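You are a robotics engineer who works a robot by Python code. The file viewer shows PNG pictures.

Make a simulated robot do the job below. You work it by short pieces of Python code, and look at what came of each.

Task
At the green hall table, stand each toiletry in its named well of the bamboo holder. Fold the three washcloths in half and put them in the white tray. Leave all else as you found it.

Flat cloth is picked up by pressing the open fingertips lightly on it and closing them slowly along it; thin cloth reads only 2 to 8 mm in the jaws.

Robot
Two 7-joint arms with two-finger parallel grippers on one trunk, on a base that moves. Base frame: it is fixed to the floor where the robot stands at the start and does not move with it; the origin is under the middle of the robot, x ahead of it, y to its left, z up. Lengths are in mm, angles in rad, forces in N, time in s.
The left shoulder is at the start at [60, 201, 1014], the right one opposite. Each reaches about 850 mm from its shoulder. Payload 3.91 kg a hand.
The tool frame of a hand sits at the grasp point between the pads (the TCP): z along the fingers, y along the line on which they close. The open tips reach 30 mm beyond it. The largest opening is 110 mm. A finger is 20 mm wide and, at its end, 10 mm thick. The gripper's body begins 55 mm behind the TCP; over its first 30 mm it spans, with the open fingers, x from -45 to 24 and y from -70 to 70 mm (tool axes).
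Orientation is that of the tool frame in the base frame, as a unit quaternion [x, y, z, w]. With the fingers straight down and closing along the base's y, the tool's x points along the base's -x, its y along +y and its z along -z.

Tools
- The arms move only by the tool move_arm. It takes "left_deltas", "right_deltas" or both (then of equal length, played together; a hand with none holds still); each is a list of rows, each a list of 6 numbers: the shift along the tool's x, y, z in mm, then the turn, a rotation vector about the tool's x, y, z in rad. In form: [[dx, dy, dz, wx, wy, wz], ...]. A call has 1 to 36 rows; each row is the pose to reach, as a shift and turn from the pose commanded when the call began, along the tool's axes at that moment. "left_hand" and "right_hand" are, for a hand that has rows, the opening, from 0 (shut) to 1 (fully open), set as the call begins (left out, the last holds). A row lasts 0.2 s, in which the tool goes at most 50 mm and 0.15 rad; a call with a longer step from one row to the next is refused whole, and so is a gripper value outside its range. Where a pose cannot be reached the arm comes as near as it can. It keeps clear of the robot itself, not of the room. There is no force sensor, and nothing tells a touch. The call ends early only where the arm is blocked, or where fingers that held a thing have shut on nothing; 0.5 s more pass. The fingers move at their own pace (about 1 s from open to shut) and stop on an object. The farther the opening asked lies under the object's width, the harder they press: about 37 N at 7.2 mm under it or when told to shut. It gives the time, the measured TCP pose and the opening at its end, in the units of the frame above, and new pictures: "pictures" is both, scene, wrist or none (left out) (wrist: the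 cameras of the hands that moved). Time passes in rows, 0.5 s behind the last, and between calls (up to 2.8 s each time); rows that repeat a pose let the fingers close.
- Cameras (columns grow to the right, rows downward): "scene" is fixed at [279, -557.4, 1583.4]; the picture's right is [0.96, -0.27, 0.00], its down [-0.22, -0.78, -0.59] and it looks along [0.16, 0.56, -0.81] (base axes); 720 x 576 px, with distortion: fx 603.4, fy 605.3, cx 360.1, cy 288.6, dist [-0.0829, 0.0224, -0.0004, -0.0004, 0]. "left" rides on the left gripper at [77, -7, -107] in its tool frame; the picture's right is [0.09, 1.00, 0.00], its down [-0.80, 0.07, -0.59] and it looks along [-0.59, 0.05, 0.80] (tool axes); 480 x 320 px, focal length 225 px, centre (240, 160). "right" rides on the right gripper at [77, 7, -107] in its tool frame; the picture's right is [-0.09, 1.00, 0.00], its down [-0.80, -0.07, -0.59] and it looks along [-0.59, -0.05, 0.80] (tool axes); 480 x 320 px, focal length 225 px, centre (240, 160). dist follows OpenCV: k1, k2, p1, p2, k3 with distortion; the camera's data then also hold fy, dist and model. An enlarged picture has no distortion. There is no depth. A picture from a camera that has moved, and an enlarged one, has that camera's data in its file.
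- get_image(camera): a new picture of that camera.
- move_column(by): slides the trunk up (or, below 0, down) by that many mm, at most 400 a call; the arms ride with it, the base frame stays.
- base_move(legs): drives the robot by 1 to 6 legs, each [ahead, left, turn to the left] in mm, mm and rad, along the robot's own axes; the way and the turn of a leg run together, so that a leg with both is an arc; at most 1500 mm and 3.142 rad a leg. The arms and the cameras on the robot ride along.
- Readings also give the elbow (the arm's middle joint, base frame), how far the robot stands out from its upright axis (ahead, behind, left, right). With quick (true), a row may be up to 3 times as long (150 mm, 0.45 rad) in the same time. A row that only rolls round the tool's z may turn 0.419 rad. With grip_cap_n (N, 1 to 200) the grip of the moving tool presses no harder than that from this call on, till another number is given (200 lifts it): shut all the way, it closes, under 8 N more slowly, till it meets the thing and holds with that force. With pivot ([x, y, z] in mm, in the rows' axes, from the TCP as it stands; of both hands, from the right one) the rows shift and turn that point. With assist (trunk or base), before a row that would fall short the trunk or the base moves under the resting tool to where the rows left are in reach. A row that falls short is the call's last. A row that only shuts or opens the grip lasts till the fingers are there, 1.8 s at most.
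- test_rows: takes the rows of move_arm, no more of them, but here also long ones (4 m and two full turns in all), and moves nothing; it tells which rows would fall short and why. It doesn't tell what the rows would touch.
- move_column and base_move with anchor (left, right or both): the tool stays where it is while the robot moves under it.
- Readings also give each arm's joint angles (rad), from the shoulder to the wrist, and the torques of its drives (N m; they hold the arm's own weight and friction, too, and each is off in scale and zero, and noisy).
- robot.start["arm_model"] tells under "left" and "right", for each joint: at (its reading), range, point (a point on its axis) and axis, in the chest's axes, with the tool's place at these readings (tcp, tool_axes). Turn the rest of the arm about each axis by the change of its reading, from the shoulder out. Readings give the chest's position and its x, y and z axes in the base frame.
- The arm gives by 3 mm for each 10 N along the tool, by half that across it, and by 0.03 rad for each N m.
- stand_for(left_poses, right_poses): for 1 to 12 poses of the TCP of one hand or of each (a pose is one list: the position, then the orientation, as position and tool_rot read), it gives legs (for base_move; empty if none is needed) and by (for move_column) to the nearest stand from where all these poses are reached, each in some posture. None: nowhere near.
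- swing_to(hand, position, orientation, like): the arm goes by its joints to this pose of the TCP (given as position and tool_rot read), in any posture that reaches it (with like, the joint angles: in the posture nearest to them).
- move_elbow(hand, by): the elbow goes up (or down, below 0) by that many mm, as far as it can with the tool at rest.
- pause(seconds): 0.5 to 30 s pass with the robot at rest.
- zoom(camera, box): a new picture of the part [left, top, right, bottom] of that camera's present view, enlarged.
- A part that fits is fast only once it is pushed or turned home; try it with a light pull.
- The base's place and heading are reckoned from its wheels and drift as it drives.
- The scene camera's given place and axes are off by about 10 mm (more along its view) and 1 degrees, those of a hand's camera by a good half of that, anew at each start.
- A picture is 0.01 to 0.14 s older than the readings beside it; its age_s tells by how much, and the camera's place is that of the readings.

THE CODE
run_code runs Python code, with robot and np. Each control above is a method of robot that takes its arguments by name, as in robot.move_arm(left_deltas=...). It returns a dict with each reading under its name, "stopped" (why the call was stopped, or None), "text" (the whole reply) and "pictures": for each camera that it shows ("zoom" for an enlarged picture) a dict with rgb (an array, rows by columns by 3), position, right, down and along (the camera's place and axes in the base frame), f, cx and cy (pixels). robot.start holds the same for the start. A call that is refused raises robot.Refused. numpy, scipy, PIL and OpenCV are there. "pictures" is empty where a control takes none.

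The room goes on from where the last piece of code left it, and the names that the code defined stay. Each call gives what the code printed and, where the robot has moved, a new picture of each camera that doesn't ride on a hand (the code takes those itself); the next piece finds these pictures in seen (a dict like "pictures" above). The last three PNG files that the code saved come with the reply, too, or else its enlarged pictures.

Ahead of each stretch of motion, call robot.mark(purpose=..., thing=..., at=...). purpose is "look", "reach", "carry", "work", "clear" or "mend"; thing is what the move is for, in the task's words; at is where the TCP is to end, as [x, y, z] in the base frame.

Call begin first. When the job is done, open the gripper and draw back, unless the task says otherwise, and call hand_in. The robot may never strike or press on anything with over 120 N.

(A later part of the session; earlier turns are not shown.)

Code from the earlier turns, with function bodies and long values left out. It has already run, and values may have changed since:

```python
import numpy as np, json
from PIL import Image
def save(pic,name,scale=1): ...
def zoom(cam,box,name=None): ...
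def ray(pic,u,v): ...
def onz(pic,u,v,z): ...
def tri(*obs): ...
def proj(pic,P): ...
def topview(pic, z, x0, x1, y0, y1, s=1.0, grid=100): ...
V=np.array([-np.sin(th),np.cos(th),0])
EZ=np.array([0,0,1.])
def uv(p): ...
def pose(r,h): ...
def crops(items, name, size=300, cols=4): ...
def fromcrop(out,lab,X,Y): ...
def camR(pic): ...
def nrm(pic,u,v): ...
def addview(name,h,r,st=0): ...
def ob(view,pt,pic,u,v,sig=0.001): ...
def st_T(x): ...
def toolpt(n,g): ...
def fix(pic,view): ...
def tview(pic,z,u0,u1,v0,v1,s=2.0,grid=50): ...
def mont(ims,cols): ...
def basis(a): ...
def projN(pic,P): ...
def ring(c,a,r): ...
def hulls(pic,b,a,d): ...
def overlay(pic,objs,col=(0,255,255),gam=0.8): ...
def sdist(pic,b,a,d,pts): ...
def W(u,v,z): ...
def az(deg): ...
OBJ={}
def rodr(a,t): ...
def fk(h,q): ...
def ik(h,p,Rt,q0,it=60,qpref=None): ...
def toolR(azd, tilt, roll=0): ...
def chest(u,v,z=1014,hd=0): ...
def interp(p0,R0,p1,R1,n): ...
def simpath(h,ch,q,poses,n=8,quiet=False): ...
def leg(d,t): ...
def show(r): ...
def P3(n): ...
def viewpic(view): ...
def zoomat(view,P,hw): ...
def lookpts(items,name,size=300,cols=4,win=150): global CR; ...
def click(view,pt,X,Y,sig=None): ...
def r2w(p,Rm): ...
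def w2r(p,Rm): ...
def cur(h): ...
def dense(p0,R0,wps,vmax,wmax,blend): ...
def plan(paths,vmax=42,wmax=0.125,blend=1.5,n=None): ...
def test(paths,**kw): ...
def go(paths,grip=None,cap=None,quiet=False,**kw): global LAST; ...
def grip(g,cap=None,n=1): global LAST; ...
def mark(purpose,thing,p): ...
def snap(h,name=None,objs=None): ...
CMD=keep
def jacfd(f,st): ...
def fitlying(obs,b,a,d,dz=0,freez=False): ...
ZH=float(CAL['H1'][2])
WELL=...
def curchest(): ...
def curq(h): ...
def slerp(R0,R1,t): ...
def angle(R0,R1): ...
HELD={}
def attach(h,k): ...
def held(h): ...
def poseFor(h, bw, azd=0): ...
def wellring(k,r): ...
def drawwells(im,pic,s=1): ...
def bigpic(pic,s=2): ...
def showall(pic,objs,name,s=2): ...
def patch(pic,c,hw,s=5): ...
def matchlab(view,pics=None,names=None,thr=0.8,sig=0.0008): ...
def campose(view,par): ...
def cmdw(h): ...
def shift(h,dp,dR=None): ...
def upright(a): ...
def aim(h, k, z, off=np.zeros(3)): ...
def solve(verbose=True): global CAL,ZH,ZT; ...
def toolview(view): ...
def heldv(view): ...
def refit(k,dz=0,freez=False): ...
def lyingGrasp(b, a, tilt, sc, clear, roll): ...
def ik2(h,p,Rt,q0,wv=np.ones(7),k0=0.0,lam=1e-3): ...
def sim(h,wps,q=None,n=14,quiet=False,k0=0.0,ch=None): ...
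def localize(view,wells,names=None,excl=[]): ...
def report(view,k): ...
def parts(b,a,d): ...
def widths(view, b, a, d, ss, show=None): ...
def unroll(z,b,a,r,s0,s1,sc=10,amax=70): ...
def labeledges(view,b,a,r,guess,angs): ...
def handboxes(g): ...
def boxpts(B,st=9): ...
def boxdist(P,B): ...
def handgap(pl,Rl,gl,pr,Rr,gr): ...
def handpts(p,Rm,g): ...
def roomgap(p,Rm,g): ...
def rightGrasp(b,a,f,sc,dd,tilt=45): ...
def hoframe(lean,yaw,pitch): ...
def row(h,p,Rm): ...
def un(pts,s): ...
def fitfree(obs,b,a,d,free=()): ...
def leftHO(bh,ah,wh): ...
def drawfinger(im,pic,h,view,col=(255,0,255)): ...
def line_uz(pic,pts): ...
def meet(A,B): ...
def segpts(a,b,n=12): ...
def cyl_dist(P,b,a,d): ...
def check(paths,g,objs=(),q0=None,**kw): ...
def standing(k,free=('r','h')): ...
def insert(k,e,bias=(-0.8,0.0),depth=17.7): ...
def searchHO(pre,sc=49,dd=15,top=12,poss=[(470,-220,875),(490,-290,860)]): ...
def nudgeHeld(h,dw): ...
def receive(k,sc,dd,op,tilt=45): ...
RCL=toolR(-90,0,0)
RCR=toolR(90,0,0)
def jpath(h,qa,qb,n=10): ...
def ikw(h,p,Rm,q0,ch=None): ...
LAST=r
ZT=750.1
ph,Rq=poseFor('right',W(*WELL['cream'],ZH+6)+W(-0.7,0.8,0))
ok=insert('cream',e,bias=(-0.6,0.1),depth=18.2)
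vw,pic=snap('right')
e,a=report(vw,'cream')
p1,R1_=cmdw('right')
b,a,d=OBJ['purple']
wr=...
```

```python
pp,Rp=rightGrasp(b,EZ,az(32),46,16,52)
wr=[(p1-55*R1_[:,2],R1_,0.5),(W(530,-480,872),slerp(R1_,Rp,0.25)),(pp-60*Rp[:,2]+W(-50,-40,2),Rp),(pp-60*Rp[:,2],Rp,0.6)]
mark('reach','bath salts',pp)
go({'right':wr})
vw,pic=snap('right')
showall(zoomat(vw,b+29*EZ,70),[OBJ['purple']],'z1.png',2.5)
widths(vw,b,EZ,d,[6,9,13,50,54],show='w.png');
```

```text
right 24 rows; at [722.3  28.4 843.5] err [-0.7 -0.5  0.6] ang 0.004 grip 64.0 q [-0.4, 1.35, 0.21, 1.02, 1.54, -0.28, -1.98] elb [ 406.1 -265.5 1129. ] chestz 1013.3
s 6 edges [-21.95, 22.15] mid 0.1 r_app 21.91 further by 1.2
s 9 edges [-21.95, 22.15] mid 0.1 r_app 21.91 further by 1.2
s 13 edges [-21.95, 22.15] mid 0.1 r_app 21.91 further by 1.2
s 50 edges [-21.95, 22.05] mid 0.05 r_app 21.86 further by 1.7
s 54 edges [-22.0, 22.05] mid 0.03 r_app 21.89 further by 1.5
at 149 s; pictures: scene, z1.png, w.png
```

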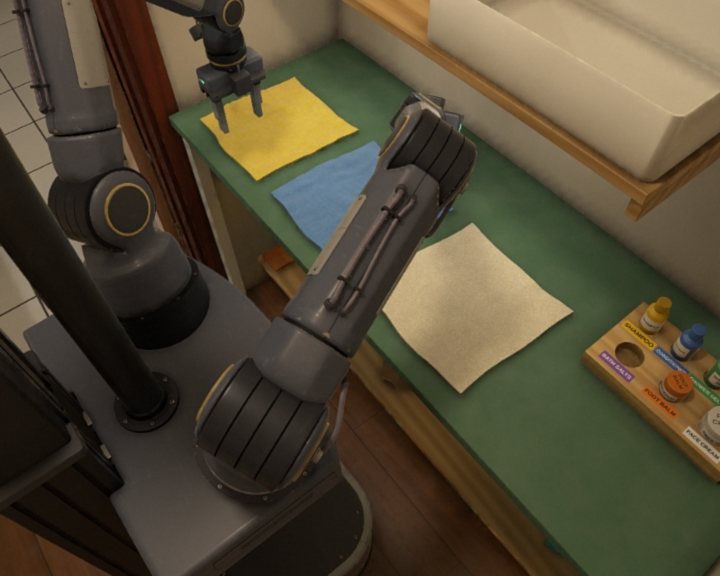

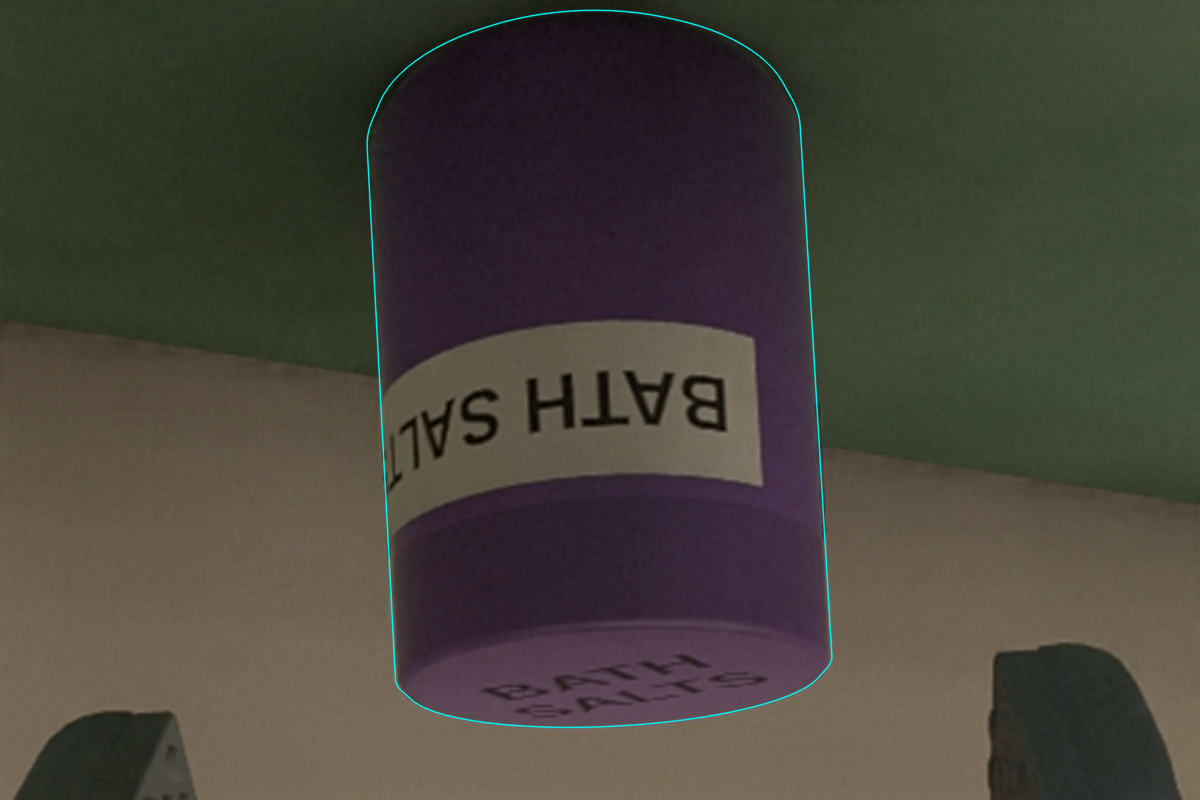

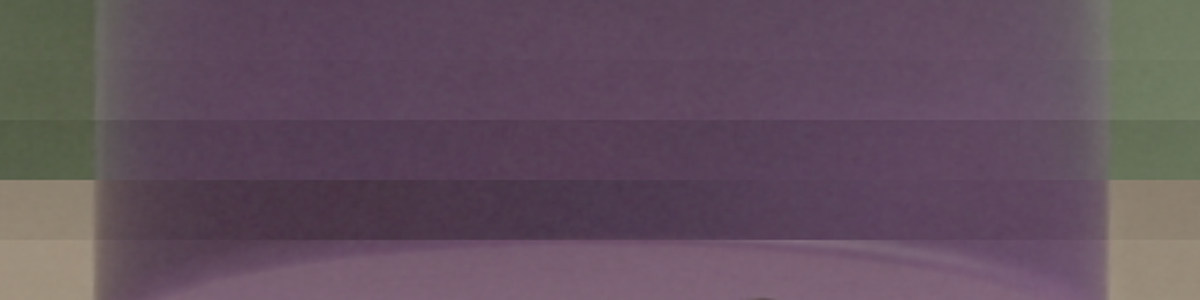

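```python
OBJ['purple'][2]['r']=22.0
go({'right':[(pp+W(0.4,0.4,-0.4),Rp)]},vmax=16,grip={'right':70})
grip({'right':0},cap=15)
attach('right','purple')
vw,pic=snap('right'); showall(zoomat(vw,b+29*EZ,100),[held('right')],'z1.png',2.5); widths(vw,*held('right'),[6,9,13,17])
p1,R1_=cmdw('right')
ph,Rq=poseFor('right',W(*WELL['purple'],ZH+6)+W(-0.5,0.3,0))
wr=[(p1+W(-14,-9,28),R1_,0.6),(W(640,-90,850),slerp(R1_,Rq,0.3)),(W(575,-470,872),Rq),(ph+W(-18,4,12),Rq,0.7),(ph,Rq,0.3)]
check({'right':wr},{'left':64,'right':44},objs=['orange','yellow','blue'])
rows,ends,poses=plan({'right':wr}); bt,at,d=HELD['right']
print([uv(r2w(p,Rm)[0]+r2w(p,Rm)[1]@bt).round().tolist() for p,Rm in poses['right']])
```

```text
right 6 rows; at [763.1  53.4 806.4] err [-0.4 -0.9  0.8] ang 0.001 grip 70.0 q [-0.36, 1.6, 0.43, 0.62, 1.77, -0.37, -2.47] elb [ 419.4 -246.  1044. ] chestz 1013.3
right grip 43.2 at [762.8  53.9 806. ] stopped None
in hand [35.9  0.  44.7] [-0.786, 0.0, -0.619]
s 6 edges [-22.05, 22.2] mid 0.08 r_app 21.88 further by 0.8
s 9 edges [-22.1, 22.2] mid 0.05 r_app 21.9 further by 0.7
s 13 edges [-22.1, 22.15] mid 0.03 r_app 21.88 further by 0.8
s 17 edges [-22.1, 22.0] mid -0.05 r_app 21.81 further by 1.3
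20 rows {'r.ikerr': (0, 19), 'r.mg': (0.48, 0), 'r.table': (36, 0), 'r.shelf': (38, 3), 'r.armshelf': (29, 2), 'r.armz': (119, 0), 'r.walls': (33, 0), 'r.orange': (30, 19), 'r.yellow': (36, 19), 'r.blue': (38, 19), 'hands': (205, 0), 'arms': (246, 1)}
right end q [0.7, 0.7, 0.36, 1.84, 0.03, -0.3, -0.73] elb [ 273.4 -577.5 1209.6]
[[771.0, 59.0, 757.0], [759.0, 48.0, 774.0], [736.0, 21.0, 781.0], [711.0, -11.0, 785.0], [685.0, -43.0, 789.0], [661.0, -76.0, 793.0], [647.0, -115.0, 796.0], [640.0, -156.0, 798.0], [634.0, -197.0, 801.0], [627.0, -239.0, 803.0], [620.0, -280.0, 805.0], [613.0, -322.0, 808.0], [606.0, -363.0, 810.0], [599.0, -404.0, 812.0], [592.0, -446.0, 815.0], [596.0, -478.0, 812.0], [612.0, -500.0, 804.0], [625.0, -512.0, 797.0], [635.0, -514.0, 790.0], [638.0, -515.0, 788.0]]
at 153 s; pictures: scene, z1.png
```

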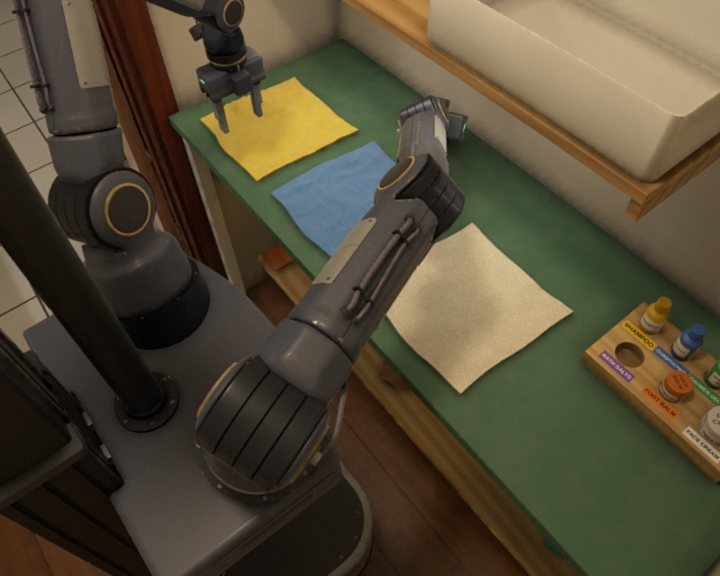

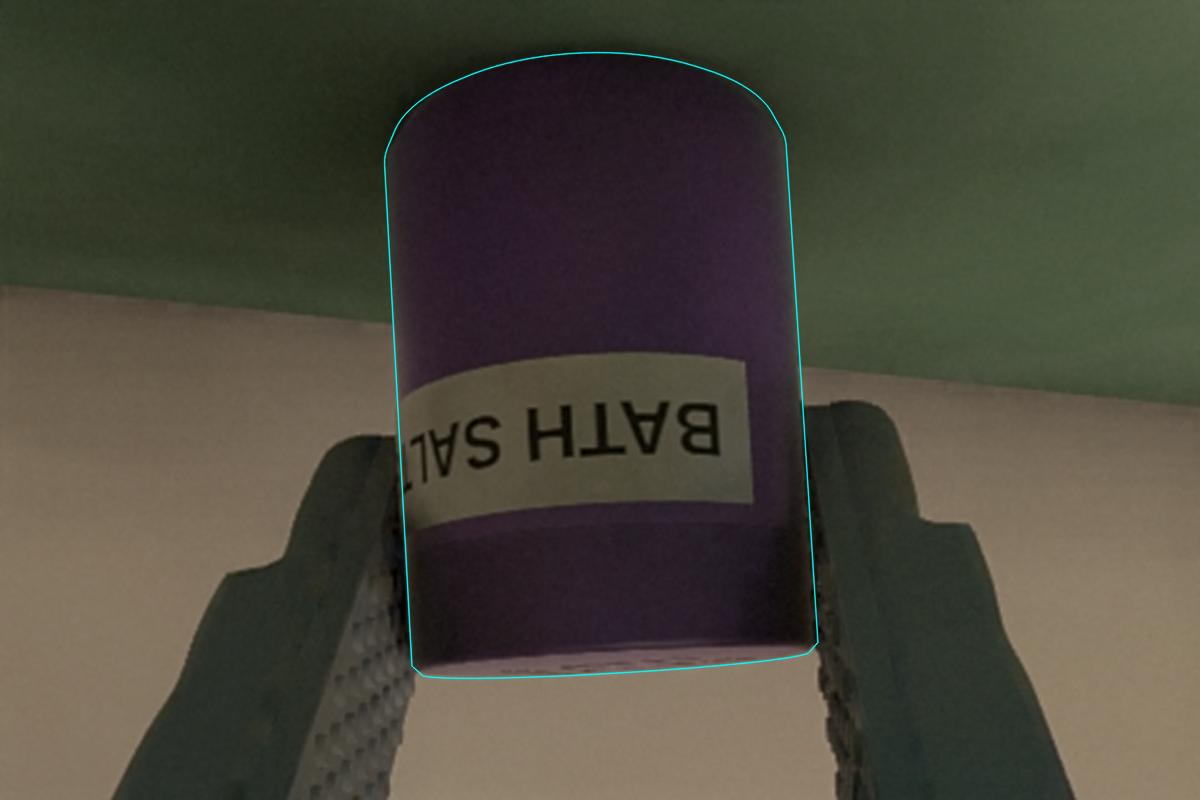

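```python
mark('carry','bath salts',ph-24*EZ)
go({'right':wr})
vw,pic=snap('right')
localize(vw,['purple'],excl=[held('right'),OBJ['orange']])
e,a=report(vw,'purple'); b,a,d=heldv(vw)
showall(zoomat(vw,b+15*EZ,110),[heldv(vw)],'z1.png',2.5);
```

```text
right 20 rows; at [ 624.2 -515.8  844.7] err [-1.2 -0.9  0.7] ang 0.002 grip 43.2 q [0.72, 0.69, 0.38, 1.85, 0.06, -0.31, -0.77] elb [ 267.4 -584.8 1210. ] chestz 1013.7
R48 [('sh0', 1.5, -0.6, 0.98), ('co1', 1.2, -0.9, 0.93), ('co2', 1.2, -0.9, 0.8), ('bs0', 0.6, -0.6, 0.96), ('bs1', 0.5, -0.5, 0.94), ('bs2', 0.4, -0.5, 0.96), ('fb0', 0.4, -0.5, 0.93), ('fb1', 0.3, -0.5, 0.93), ('fb2', 0.2, -0.5, 0.93)]
edges 33 labels 9 corr [-0.3  0.4 -0.1] [-0.9  3.9 -0.5] rms 0.49
bottom rel. well [-2.  -0.   6.6] axis [0.003, -0.001, 1.0]
at 158 s; pictures: scene, z1.png
```

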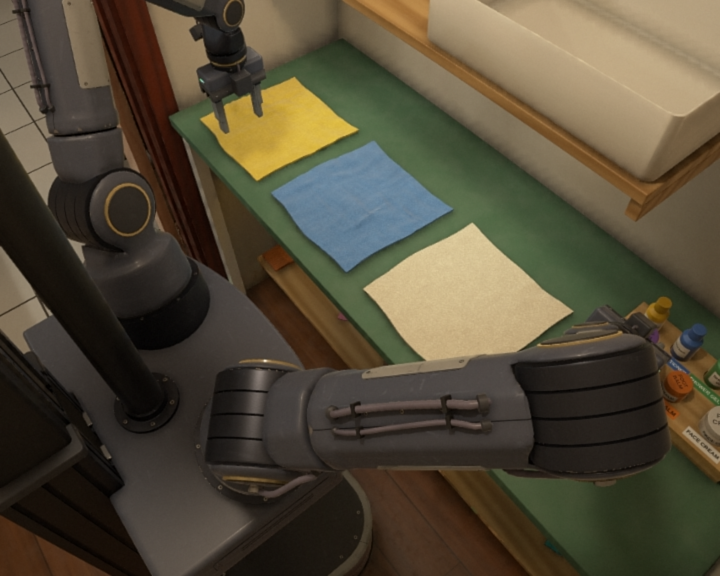

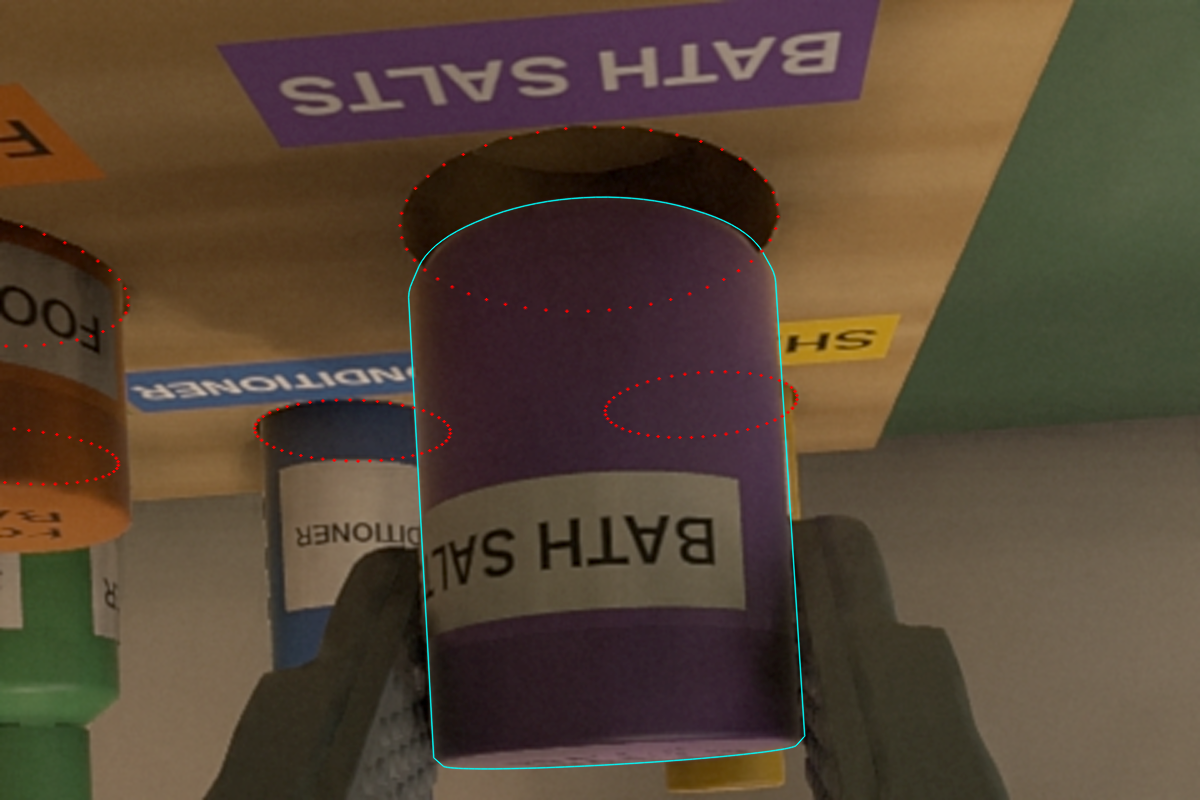

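```python
ok=insert('purple',e,bias=(-0.9,-0.1),depth=18.0); print(ok)
vw,pic=snap('right')
localize(vw,['purple'],excl=[held('right'),OBJ['orange']])
e,a=report(vw,'purple'); showall(zoomat(vw,heldv(vw)[0]+25*EZ,100),[heldv(vw)],'z1.png',2);
```

```text
right 3 rows; at [ 626.5 -515.5  834.2] err [ 0.1 -0.4  0.1] ang 0.002 grip 43.2 q [0.72, 0.72, 0.38, 1.84, 0.04, -0.32, -0.77] elb [ 273.5 -588.3 1201. ] chestz 1013.7
resist -0.7
right 4 rows; at [ 625.8 -515.9  819.8] err [-0.6 -0.9  0.5] ang 0.002 grip 43.2 q [0.74, 0.76, 0.38, 1.83, 0.02, -0.35, -0.77] elb [ 278.9 -593.7 1189. ] chestz 1013.7
resist -0.3
True
R49 [('sh0', -0.1, -0.8, 0.98), ('co1', -0.5, -0.3, 0.92), ('bs0', -0.5, -0.7, 0.97), ('bs1', -0.6, -0.5, 0.92), ('bs2', -0.7, -0.2, 0.95), ('fb0', -0.8, 0.1, 0.94), ('fb1', -0.9, 0.4, 0.83), ('fb2', -0.8, 0.7, 0.96)]
edges 0 labels 8 corr [-0.6  0.5  0.4] [ 0.2  3.1 -1. ] rms 0.35
bottom rel. well [ -0.6  -0.  -17.8] axis [0.002, 0.0, 1.0]
at 161 s; pictures: scene, z1.png
```

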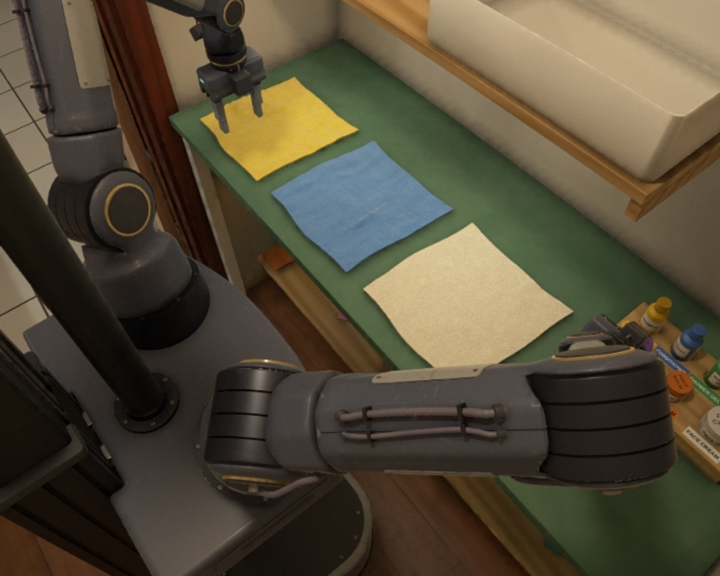

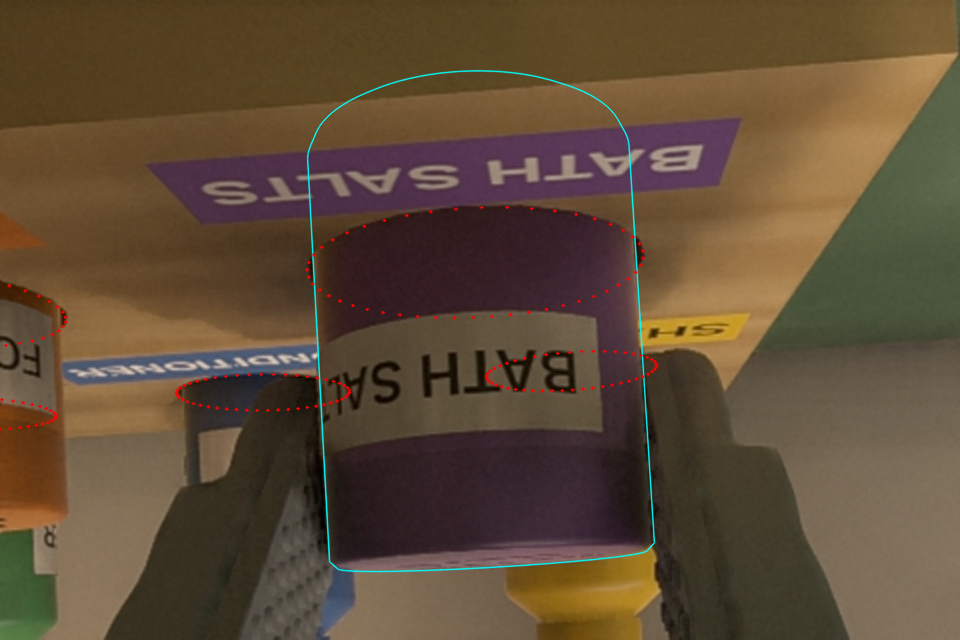

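```python
p1,R1_=cmdw('right')
mark('clear','bath salts',p1-55*R1_[:,2])
grip({'right':58}); del HELD['right']; OBJ['purple']=(W(*WELL['purple'],ZH-18),EZ,OBJ['purple'][2])
Sn=fix(robot.get_image(camera='scene')['pictures']['scene'],'S')
Image.fromarray(tview(Sn,ZT+4.5,370,690,-430,480,1.6,50)).save('t1.png')
def tiltR(R0,t): return rodr(V,-np.radians(t))@R0
print(uv(tiltR(RCL,40)[:,2]).round(2))
def both(u,vc,z,t=0,half=80):   # position of the fingertips' line
    out={}
    for h,R0,s in(('left',RCL,1),('right',RCR,-1)):
        Rm=tiltR(R0,t); out[h]=(W(u,vc+s*half,z)-30*Rm[:,2],Rm)
    return out
A=both(526,-270,ZT+32)
wl=[(W(480,-100,850),RCL),A['left']]; wr=[(p1-55*R1_[:,2],R1_,0.5),(W(490,-400,845),slerp(R1_,RCR,0.7)),A['right']]
check({'left':wl,'right':wr},{'left':58,'right':58},objs=['purple','orange']); test({'left':wl,'right':wr})
c,Rc=curchest(); up=(c+132*EZ,Rc)
for h,w in(('left',wl),('right',wr)):
    q=sim(h,w+[both(526,-270,ZT)[h],both(510,-262,ZT+170,35)[h]],quiet=True)[-1][0]
    sim(h,[both(*x)[h] for x in[(510,-250,1340,45),(680,-245,1335,45),(790,-245,1235,45),(715,-245,1150,33)]],q=q,ch=up)
```

```text
right grip 58.0 at [ 626.8 -516.   820.1] stopped None
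[ 0.6  0.  -0.8]
19 rows {'l.ikerr': (0, 18), 'l.mg': (0.67, 6), 'l.table': (32, 18), 'l.shelf': (5, 16), 'l.armshelf': (28, 18), 'l.armz': (194, 18), 'l.walls': (159, 0), 'l.purple': (267, 18), 'l.orange': (349, 18), 'r.ikerr': (0, 18), 'r.mg': (0.62, 12), 'r.table': (32, 18), 'r.shelf': (8, 17), 'r.armshelf': (29, 18), 'r.armz': (130, 0), 'r.walls': (124, 0), 'r.purple': (7, 0), 'r.orange': (20, 0), 'hands': (44, 18), 'arms': (30, 18)}
left end q [-0.47, 1.04, 0.03, 1.46, -0.44, 0.86, -0.77] elb [ 361.1  -19.9 1220.2]
right end q [-0.02, 0.75, -0.0, 1.73, -0.53, 0.74, -1.13] elb [ 335.9 -439.3 1247.8]
19 rows: every row is in reach
left tcp [ 488.8 -170.  1361.2] err 0 q [-1.2, 0.31, -0.35, 1.46, -0.74, 1.15, -0.61] mg 0.86 elb [ 137.7   62.9 1481.3] (v -27..63 z>1464) wr [ 343.8 -169.9 1506.2]
left tcp [ 658.8 -165.  1356.2] err 0 q [-0.81, 0.68, -0.31, 0.92, -0.52, 1.08, -0.98] mg 0.88 elb [ 248.2  -11.1 1445.3] (v -11..57 z>1445) wr [ 513.8 -164.9 1501.2]
left tcp [ 768.8 -165.  1256.2] err 0 q [-0.59, 1.0, -0.26, 0.63, -0.45, 0.96, -1.06] mg 0.60 elb [ 339.2  -40.9 1370.5] (v -41..-13 z>1370) wr [ 623.8 -164.9 1401.2]
left tcp [ 698.7 -165.  1175.2] err 0 q [-0.63, 0.88, -0.26, 1.03, -0.43, 0.9, -0.97] mg 1.00 elb [ 312.2  -27.3 1400.3] (v -40..-27 z>1374) wr [ 587.  -164.9 1347.1]
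right tcp [ 488.8 -330.  1361.2] err 0 q [-0.79, -0.09, -0.21, 1.68, -0.76, 1.08, -0.92] mg 0.93 elb [  85.2 -496.5 1454.6] (v -497..-438 z>1454) wr [ 343.9 -330.  1506.2]
right tcp [ 658.8 -325.  1356.2] err 0 q [-0.54, 0.39, -0.29, 1.17, -0.46, 0.94, -1.25] mg 1.07 elb [ 214.8 -404.7 1462.4] (v -490..-405 z>1458) wr [ 513.9 -325.  1501.2]
right tcp [ 768.8 -325.  1256.2] err 0 q [-0.34, 0.72, -0.25, 0.94, -0.35, 0.77, -1.33] mg 0.91 elb [ 316.1 -376.2 1409.4] (v -402..-376 z>1409) wr [ 623.7 -325.1 1401.1]
right tcp [ 698.7 -325.  1175.2] err 0 q [-0.36, 0.63, -0.27, 1.27, -0.36, 0.75, -1.28] mg 1.23 elb [ 291.5 -385.9 1426.5] (v -386..-377 z>1411) wr [ 587.1 -325.  1347.2]
at 161 s; pictures: scene, t1.png
```

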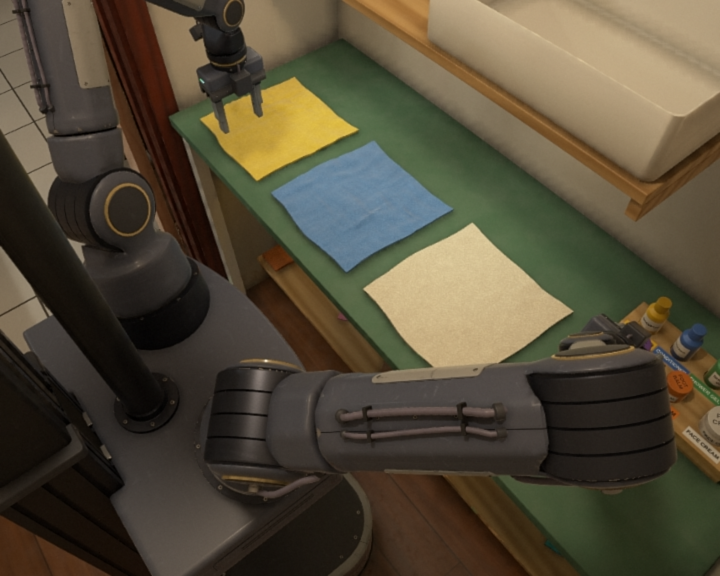

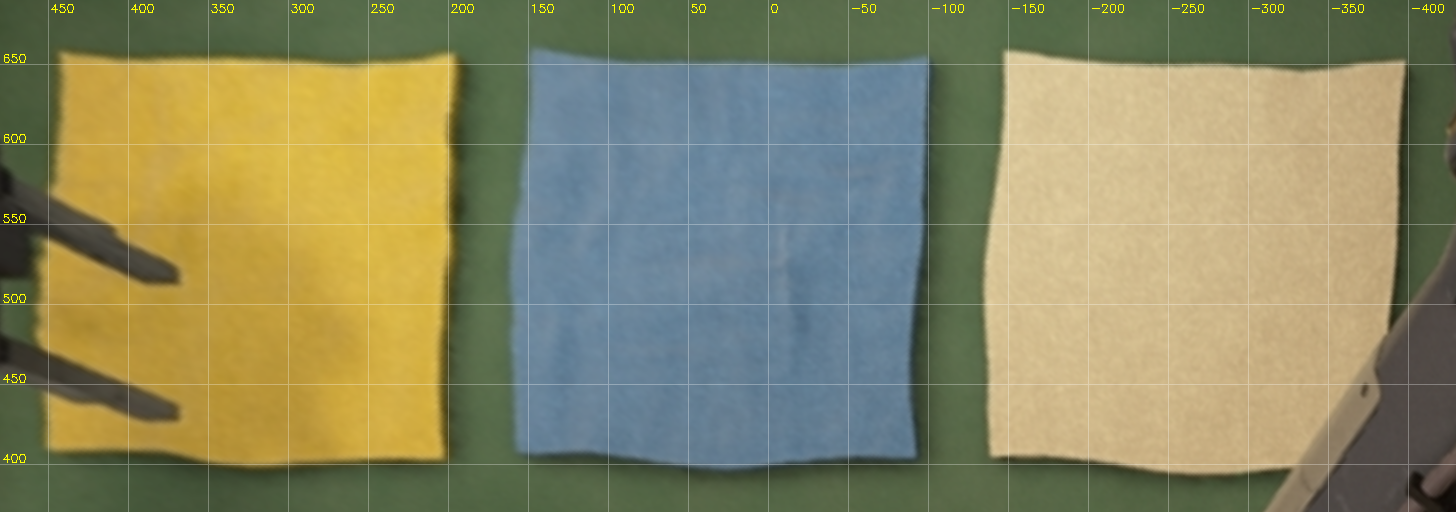

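```python
def pinchposes(ul,vl,ur,vr,z):
    yaw=rodr(EZ,np.arctan2(-(ul-ur),vl-vr)); return {'left':(W(ul,vl,z+30),yaw@RCL),'right':(W(ur,vr,z+30),yaw@RCR)}
PIN=(528.5,-186,523,-346)
A=pinchposes(*PIN,ZT+26)
wl=[(W(480,-110,845),A['left'][1]),A['left']+(0.7,)]; wr=[(p1-55*R1_[:,2],R1_,0.5),(W(490,-400,840),slerp(R1_,A['right'][1],0.7)),A['right']+(0.7,)]
mark('reach','cream washcloth',A['right'][0]-24*EZ)
go({'left':wl,'right':wr},grip={'left':56})
vwl,picl=snap('left'); vwr,picr=snap('right')
Image.fromarray(mont([bigpic(picl,1.5)['rgb'],bigpic(picr,1.5)['rgb']],2)).save('lr.png')
Image.fromarray(mont([tview(picl,ZT+4.5,370,690,-430,-100,2,50),tview(picr,ZT+4.5,370,690,-430,-100,2,50)],2)).save('t1.png')
```

```text
left 20 rows; at [ 528.8 -186.2  806.5] err [ 0.3 -0.2  0.4] ang 0.005 grip 55.8 q [-0.45, 1.04, 0.04, 1.46, -0.46, 0.86, -0.8] elb [ 363.2  -19.4 1217. ] chestz 1013.6
right 20 rows; at [ 522.5 -347.3  805.8] err [-0.5 -1.3 -0.3] ang 0.003 grip 58.0 q [-0.04, 0.75, -0.03, 1.76, -0.52, 0.71, -1.1] elb [ 334.6 -437.2 1249. ] chestz 1013.6
at 166 s; pictures: scene, lr.png, t1.png
```

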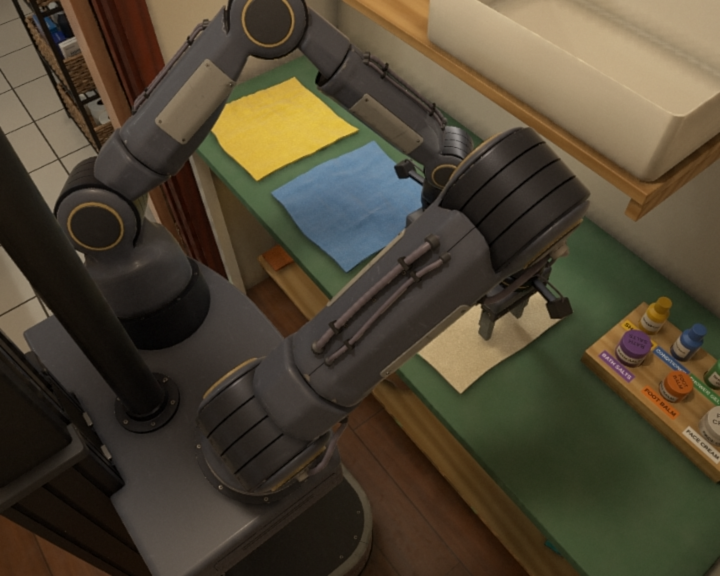

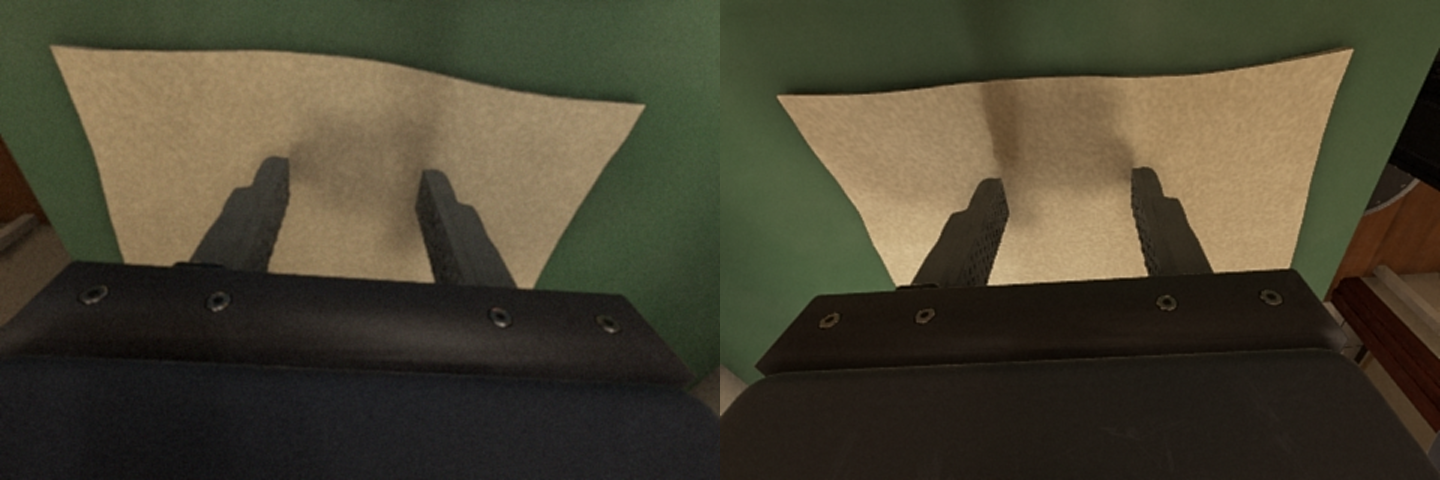

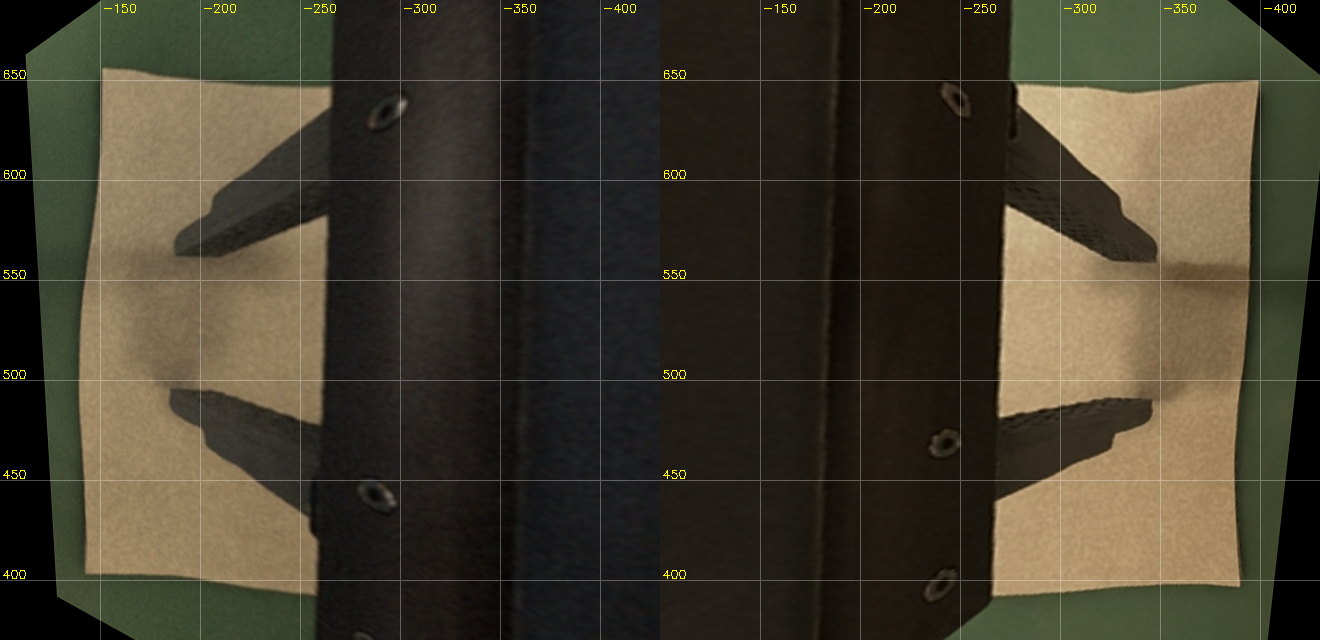

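```python
A=pinchposes(526.5,-187,522,-346,ZT+1.8)
go({h:[A[h]] for h in A},vmax=9,blend=1)
for h in A: print(h,'tip z',round(cur(h)[0][2]-30,1),LAST[h+'_joint torques'])
vwl,picl=snap('left'); vwr,picr=snap('right')
Image.fromarray(mont([bigpic(zoomat(v,cur(h)[0]-30*EZ,100),1.5)['rgb'] for v,h in((vwl,'left'),(vwr,'right'))],2)).save('lr.png')
```

```text
left 4 rows; at [ 526.4 -187.2  783.7] err [-0.1 -0.2  1.8] ang 0.003 grip 55.8 q [-0.45, 1.09, 0.03, 1.47, -0.48, 0.81, -0.78] elb [ 371.3  -26.  1206. ] chestz 1013.8
right 4 rows; at [ 522.  -347.2  783.8] err [ 0.  -1.2  1.9] ang 0.006 grip 58.0 q [-0.03, 0.8, -0.04, 1.75, -0.54, 0.65, -1.08] elb [ 347.8 -433.9 1237. ] chestz 1013.8
left tip z 753.7 [-4.78, -13.65, 1.45, -3.25, 0.1, 0.02, 0.19]
right tip z 753.8 [-6.61, -12.91, 2.09, -2.41, -0.11, 0.1, -0.09]
at 167 s; pictures: scene, lr.png
```

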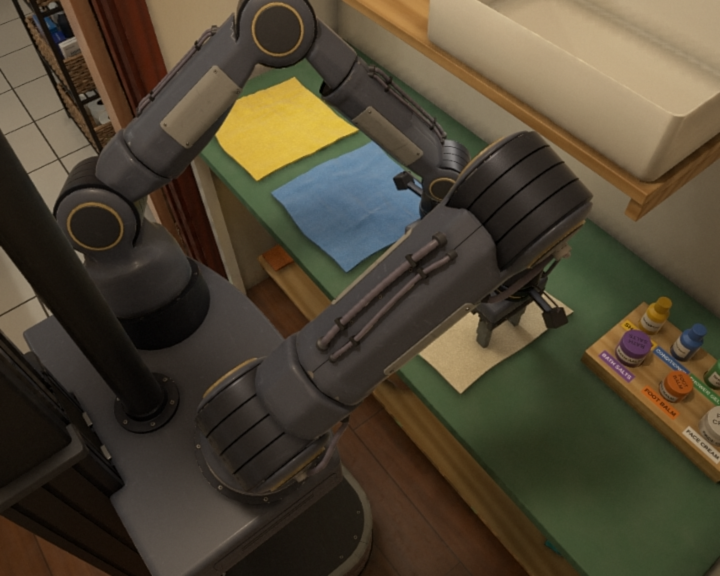

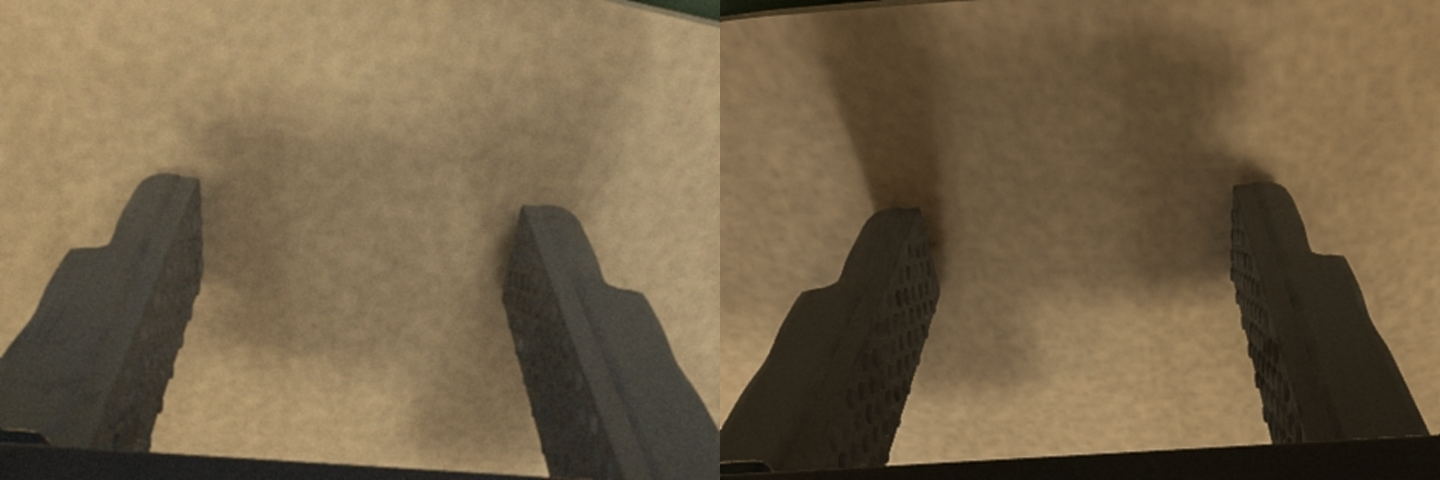

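```python
mark('work','cream washcloth',cur('right')[0])
grip({'left':0,'right':0},cap=7.5)
print(LAST['time_s'])
def lr(name='lr.png',s=1.5):
    global vwl,picl,vwr,picr
    vwl,picl=snap('left'); vwr,picr=snap('right')
    Image.fromarray(mont([bigpic(picl,s)['rgb'],bigpic(picr,s)['rgb']],2)).save(name)
lr()
```

```text
left grip 5.0 at [ 526.8 -186.9  783.7] stopped None
right grip 5.6 at [ 522.3 -347.3  783.8] stopped None
172.0
at 172 s; pictures: scene, lr.png
```

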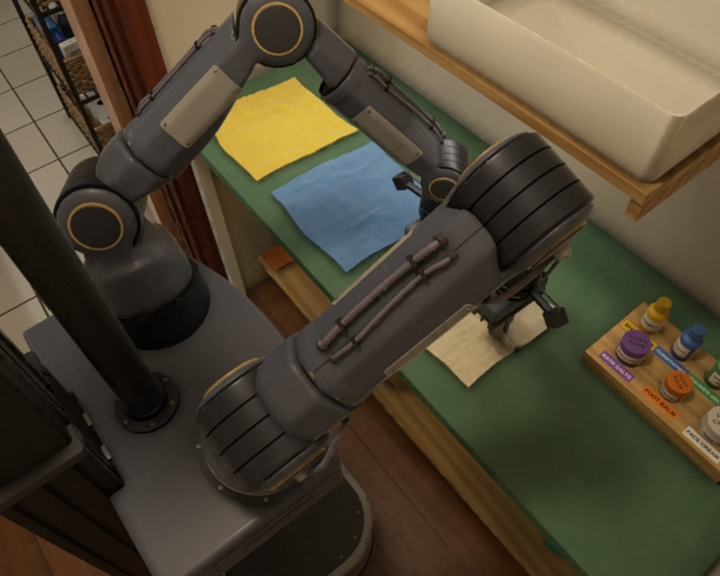

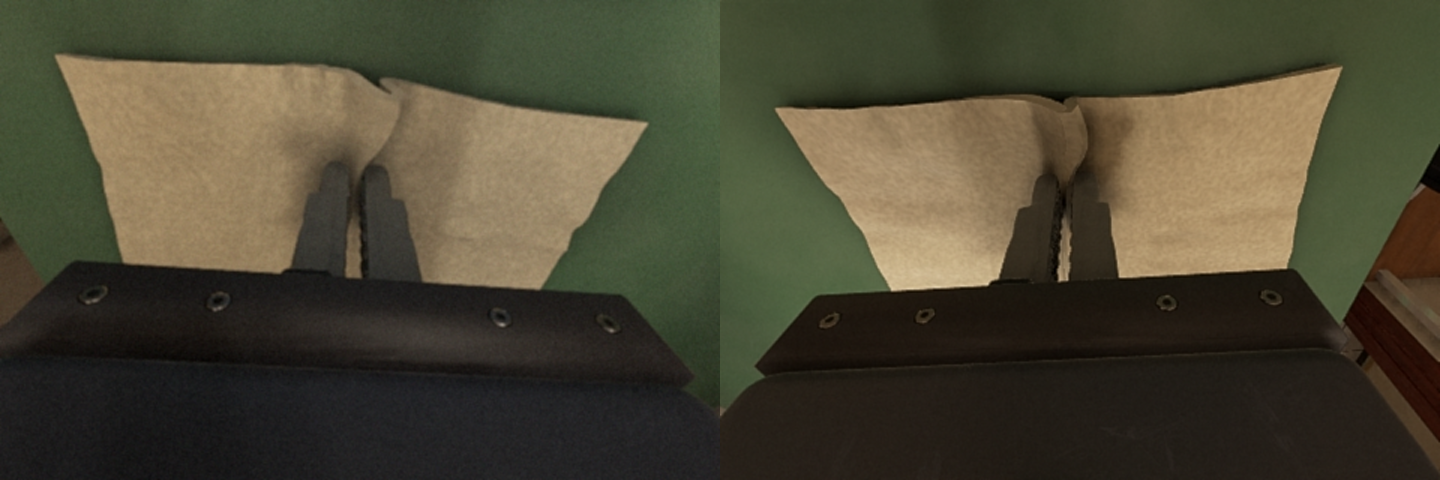

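```python
def bothpath(pts,half=79.5): 
    out={'left':[],'right':[]}
    for x in pts:
        B=both(*x[:4],half=half)
        for h in out: out[h].append(B[h]+tuple(x[4:]))
    return out
P=bothpath([(524,-266.5,ZT+35,4,0.5),(518,-262,ZT+160,32,0.8)])
check(P,{'left':6,'right':6})
mark('work','cream washcloth',P['right'][-1][0])
go(P,cap=16)
lr()
print(zoom('scene',[380,180,640,388],'z1.png')['f'])
```

```text
8 rows {'l.ikerr': (0, 7), 'l.mg': (0.76, 7), 'l.table': (9, 0), 'l.shelf': (17, 1), 'l.armshelf': (42, 1), 'l.armz': (174, 0), 'l.walls': (248, 0), 'r.ikerr': (0, 7), 'r.mg': (0.48, 7), 'r.table': (9, 0), 'r.shelf': (18, 1), 'r.armshelf': (43, 1), 'r.armz': (174, 0), 'r.walls': (252, 0), 'hands': (43, 7), 'arms': (29, 0)}
left end q [-0.98, 0.68, -0.36, 1.89, -0.85, 0.51, -0.23] elb [ 220.1  -32.8 1321.3]
right end q [-0.51, 0.3, -0.4, 2.17, -1.05, 0.32, -0.55] elb [ 193.2 -424.9 1333.6]
left 8 rows; at [ 501.8 -182.6  936.1] err [-0.3 -0.1  0.6] ang 0.006 grip 4.8 q [-0.99, 0.68, -0.37, 1.89, -0.82, 0.51, -0.25] elb [ 216.4  -35.7 1322. ] chestz 1013.9
right 8 rows; at [ 501.7 -342.5  935. ] err [-0.4 -1.  -0.5] ang 0.003 grip 4.6 q [-0.5, 0.29, -0.38, 2.17, -1.06, 0.32, -0.55] elb [ 190.  -429.4 1334. ] chestz 1013.9
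1634.1
at 175 s; pictures: scene, lr.png, z1.png
```

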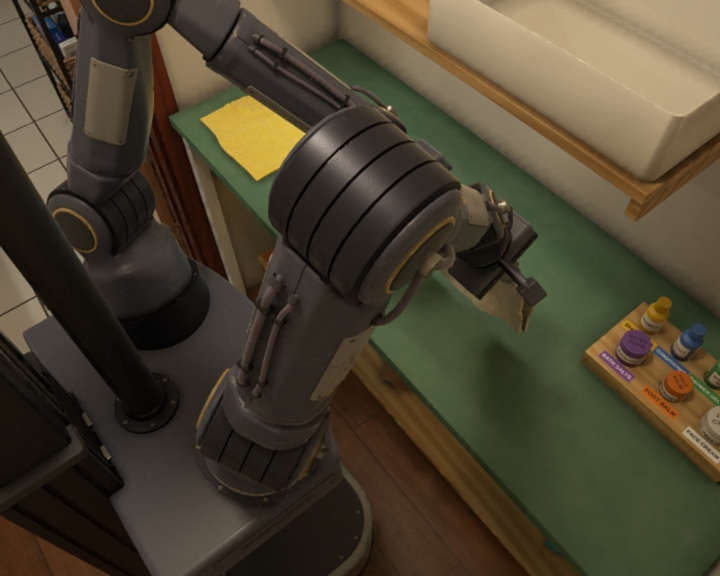

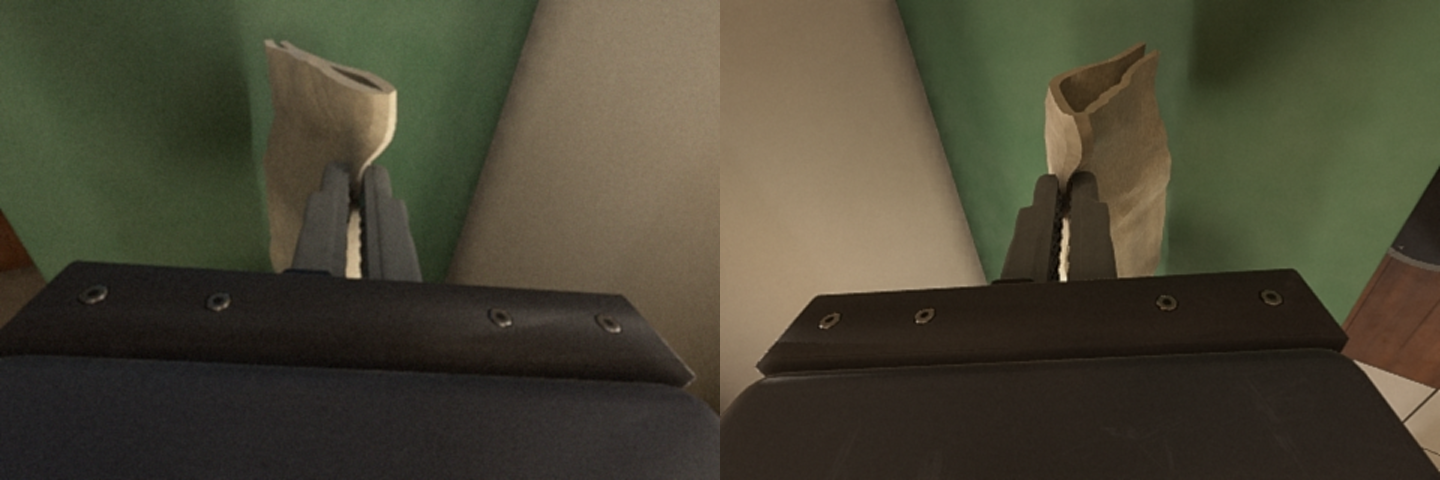

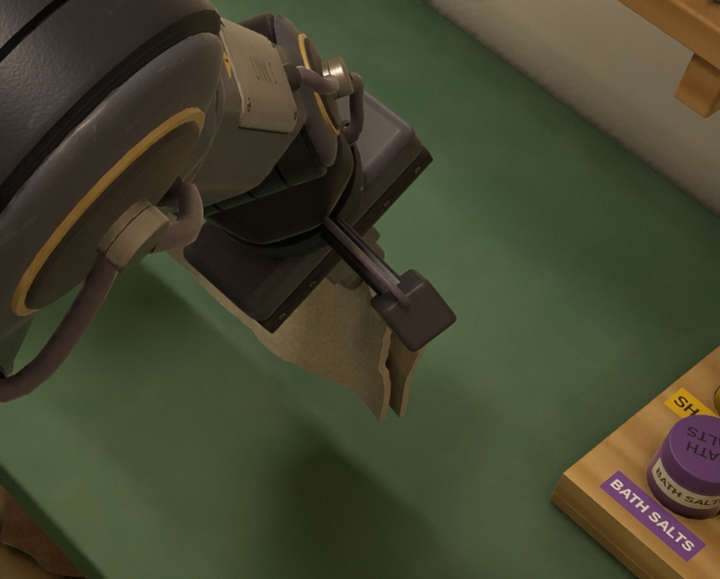

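```python
zs=fix(zoom('scene',[380,180,640,388]),'S')
print('corner near',[uv(x) if i==0 else x for i,x in enumerate(tri((zs,385,420),(picr,(1157-720+.5)/1.5-.5,50/1.5)))],'far',[uv(x) if i==0 else x for i,x in enumerate(tri((zs,401,415),(picr,(1144-720+.5)/1.5-.5,43/1.5)))])
def column(by,**kw):
    global LAST
    z0=LAST['chest position'][2]; before={h:pose(LAST,h)[0] for h in CMD}
    r=robot.move_column(by=by,**kw); LAST=r; dz=r['chest position'][2]-z0
    if not kw:
        for h in CMD: CMD[h]=(CMD[h][0]+dz*EZ,CMD[h][1])
    show(r); print(r['trunk travel left (down, up)'])
mark('carry','cream washcloth',both(715,-245,1150,33)['right'][0])
column(125)
P=bothpath([(505,-255,1180,40),(505,-250,1345,45)])
check(P,{'left':6,'right':6}); t=test(P)
if 'every row' in t['text']:
    go(P); lr(s=1.5)
    save(bigpic(picl,2.5),'l.png'); save(bigpic(picr,2.5),'r.png')
```

```text
corner near [array([ 515.3, -388.1,  815. ]), [1.8, 1.8]] far [array([ 523. , -391.9,  817.1]), [2.2, 2.2]]
left uvz [ 502.1 -186.9 1060.5] z [0.52, -0.01, -0.85] grip 4.8 q [-1.0, 0.68, -0.38, 1.89, -0.81, 0.51, -0.26] elb [ 217.  -37. 1447.]
right uvz [ 500.7 -346.7 1060.1] z [0.53, 0.0, -0.85] grip 4.6 q [-0.52, 0.3, -0.41, 2.17, -1.04, 0.31, -0.56] elb [ 189.4 -428.1 1459. ]
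t 178.6 stopped None chest [  43.7 -163.1 1138.5] base [97.6, -135.9, 0.394]
[-583.0, 7.0]
9 rows {'l.ikerr': (0, 8), 'l.mg': (0.76, 0), 'l.table': (292, 0), 'l.shelf': (57, 1), 'l.armshelf': (136, 0), 'l.armz': (319, 8), 'l.walls': (307, 0), 'r.ikerr': (0, 8), 'r.mg': (0.49, 0), 'r.table': (292, 0), 'r.shelf': (57, 1), 'r.armshelf': (136, 0), 'r.armz': (318, 0), 'r.walls': (216, 6), 'hands': (43, 5), 'arms': (29, 0)}
left end q [-1.19, 0.3, -0.32, 1.43, -0.75, 1.19, -0.62] elb [ 137.5   64.9 1474.1]
right end q [-0.74, -0.09, -0.14, 1.65, -0.75, 1.12, -0.93] elb [  83.5 -496.9 1447.3]
9 rows: every row is in reach
left 9 rows; at [ 483.8 -170.4 1366.7] err [0.  0.1 0.5] ang 0.005 grip 4.8 q [-1.16, 0.3, -0.28, 1.43, -0.76, 1.2, -0.62] elb [ 139.7   65.4 1473. ] chestz 1138.4
right 9 rows; at [ 483.1 -331.1 1366.4] err [-0.7 -1.6  0.2] ang 0.005 grip 4.6 q [-0.7, -0.1, -0.11, 1.65, -0.74, 1.12, -0.95] elb [  78.9 -498.9 1447. ] chestz 1138.4
at 181 s; pictures: scene, lr.png, l.png, r.png
```

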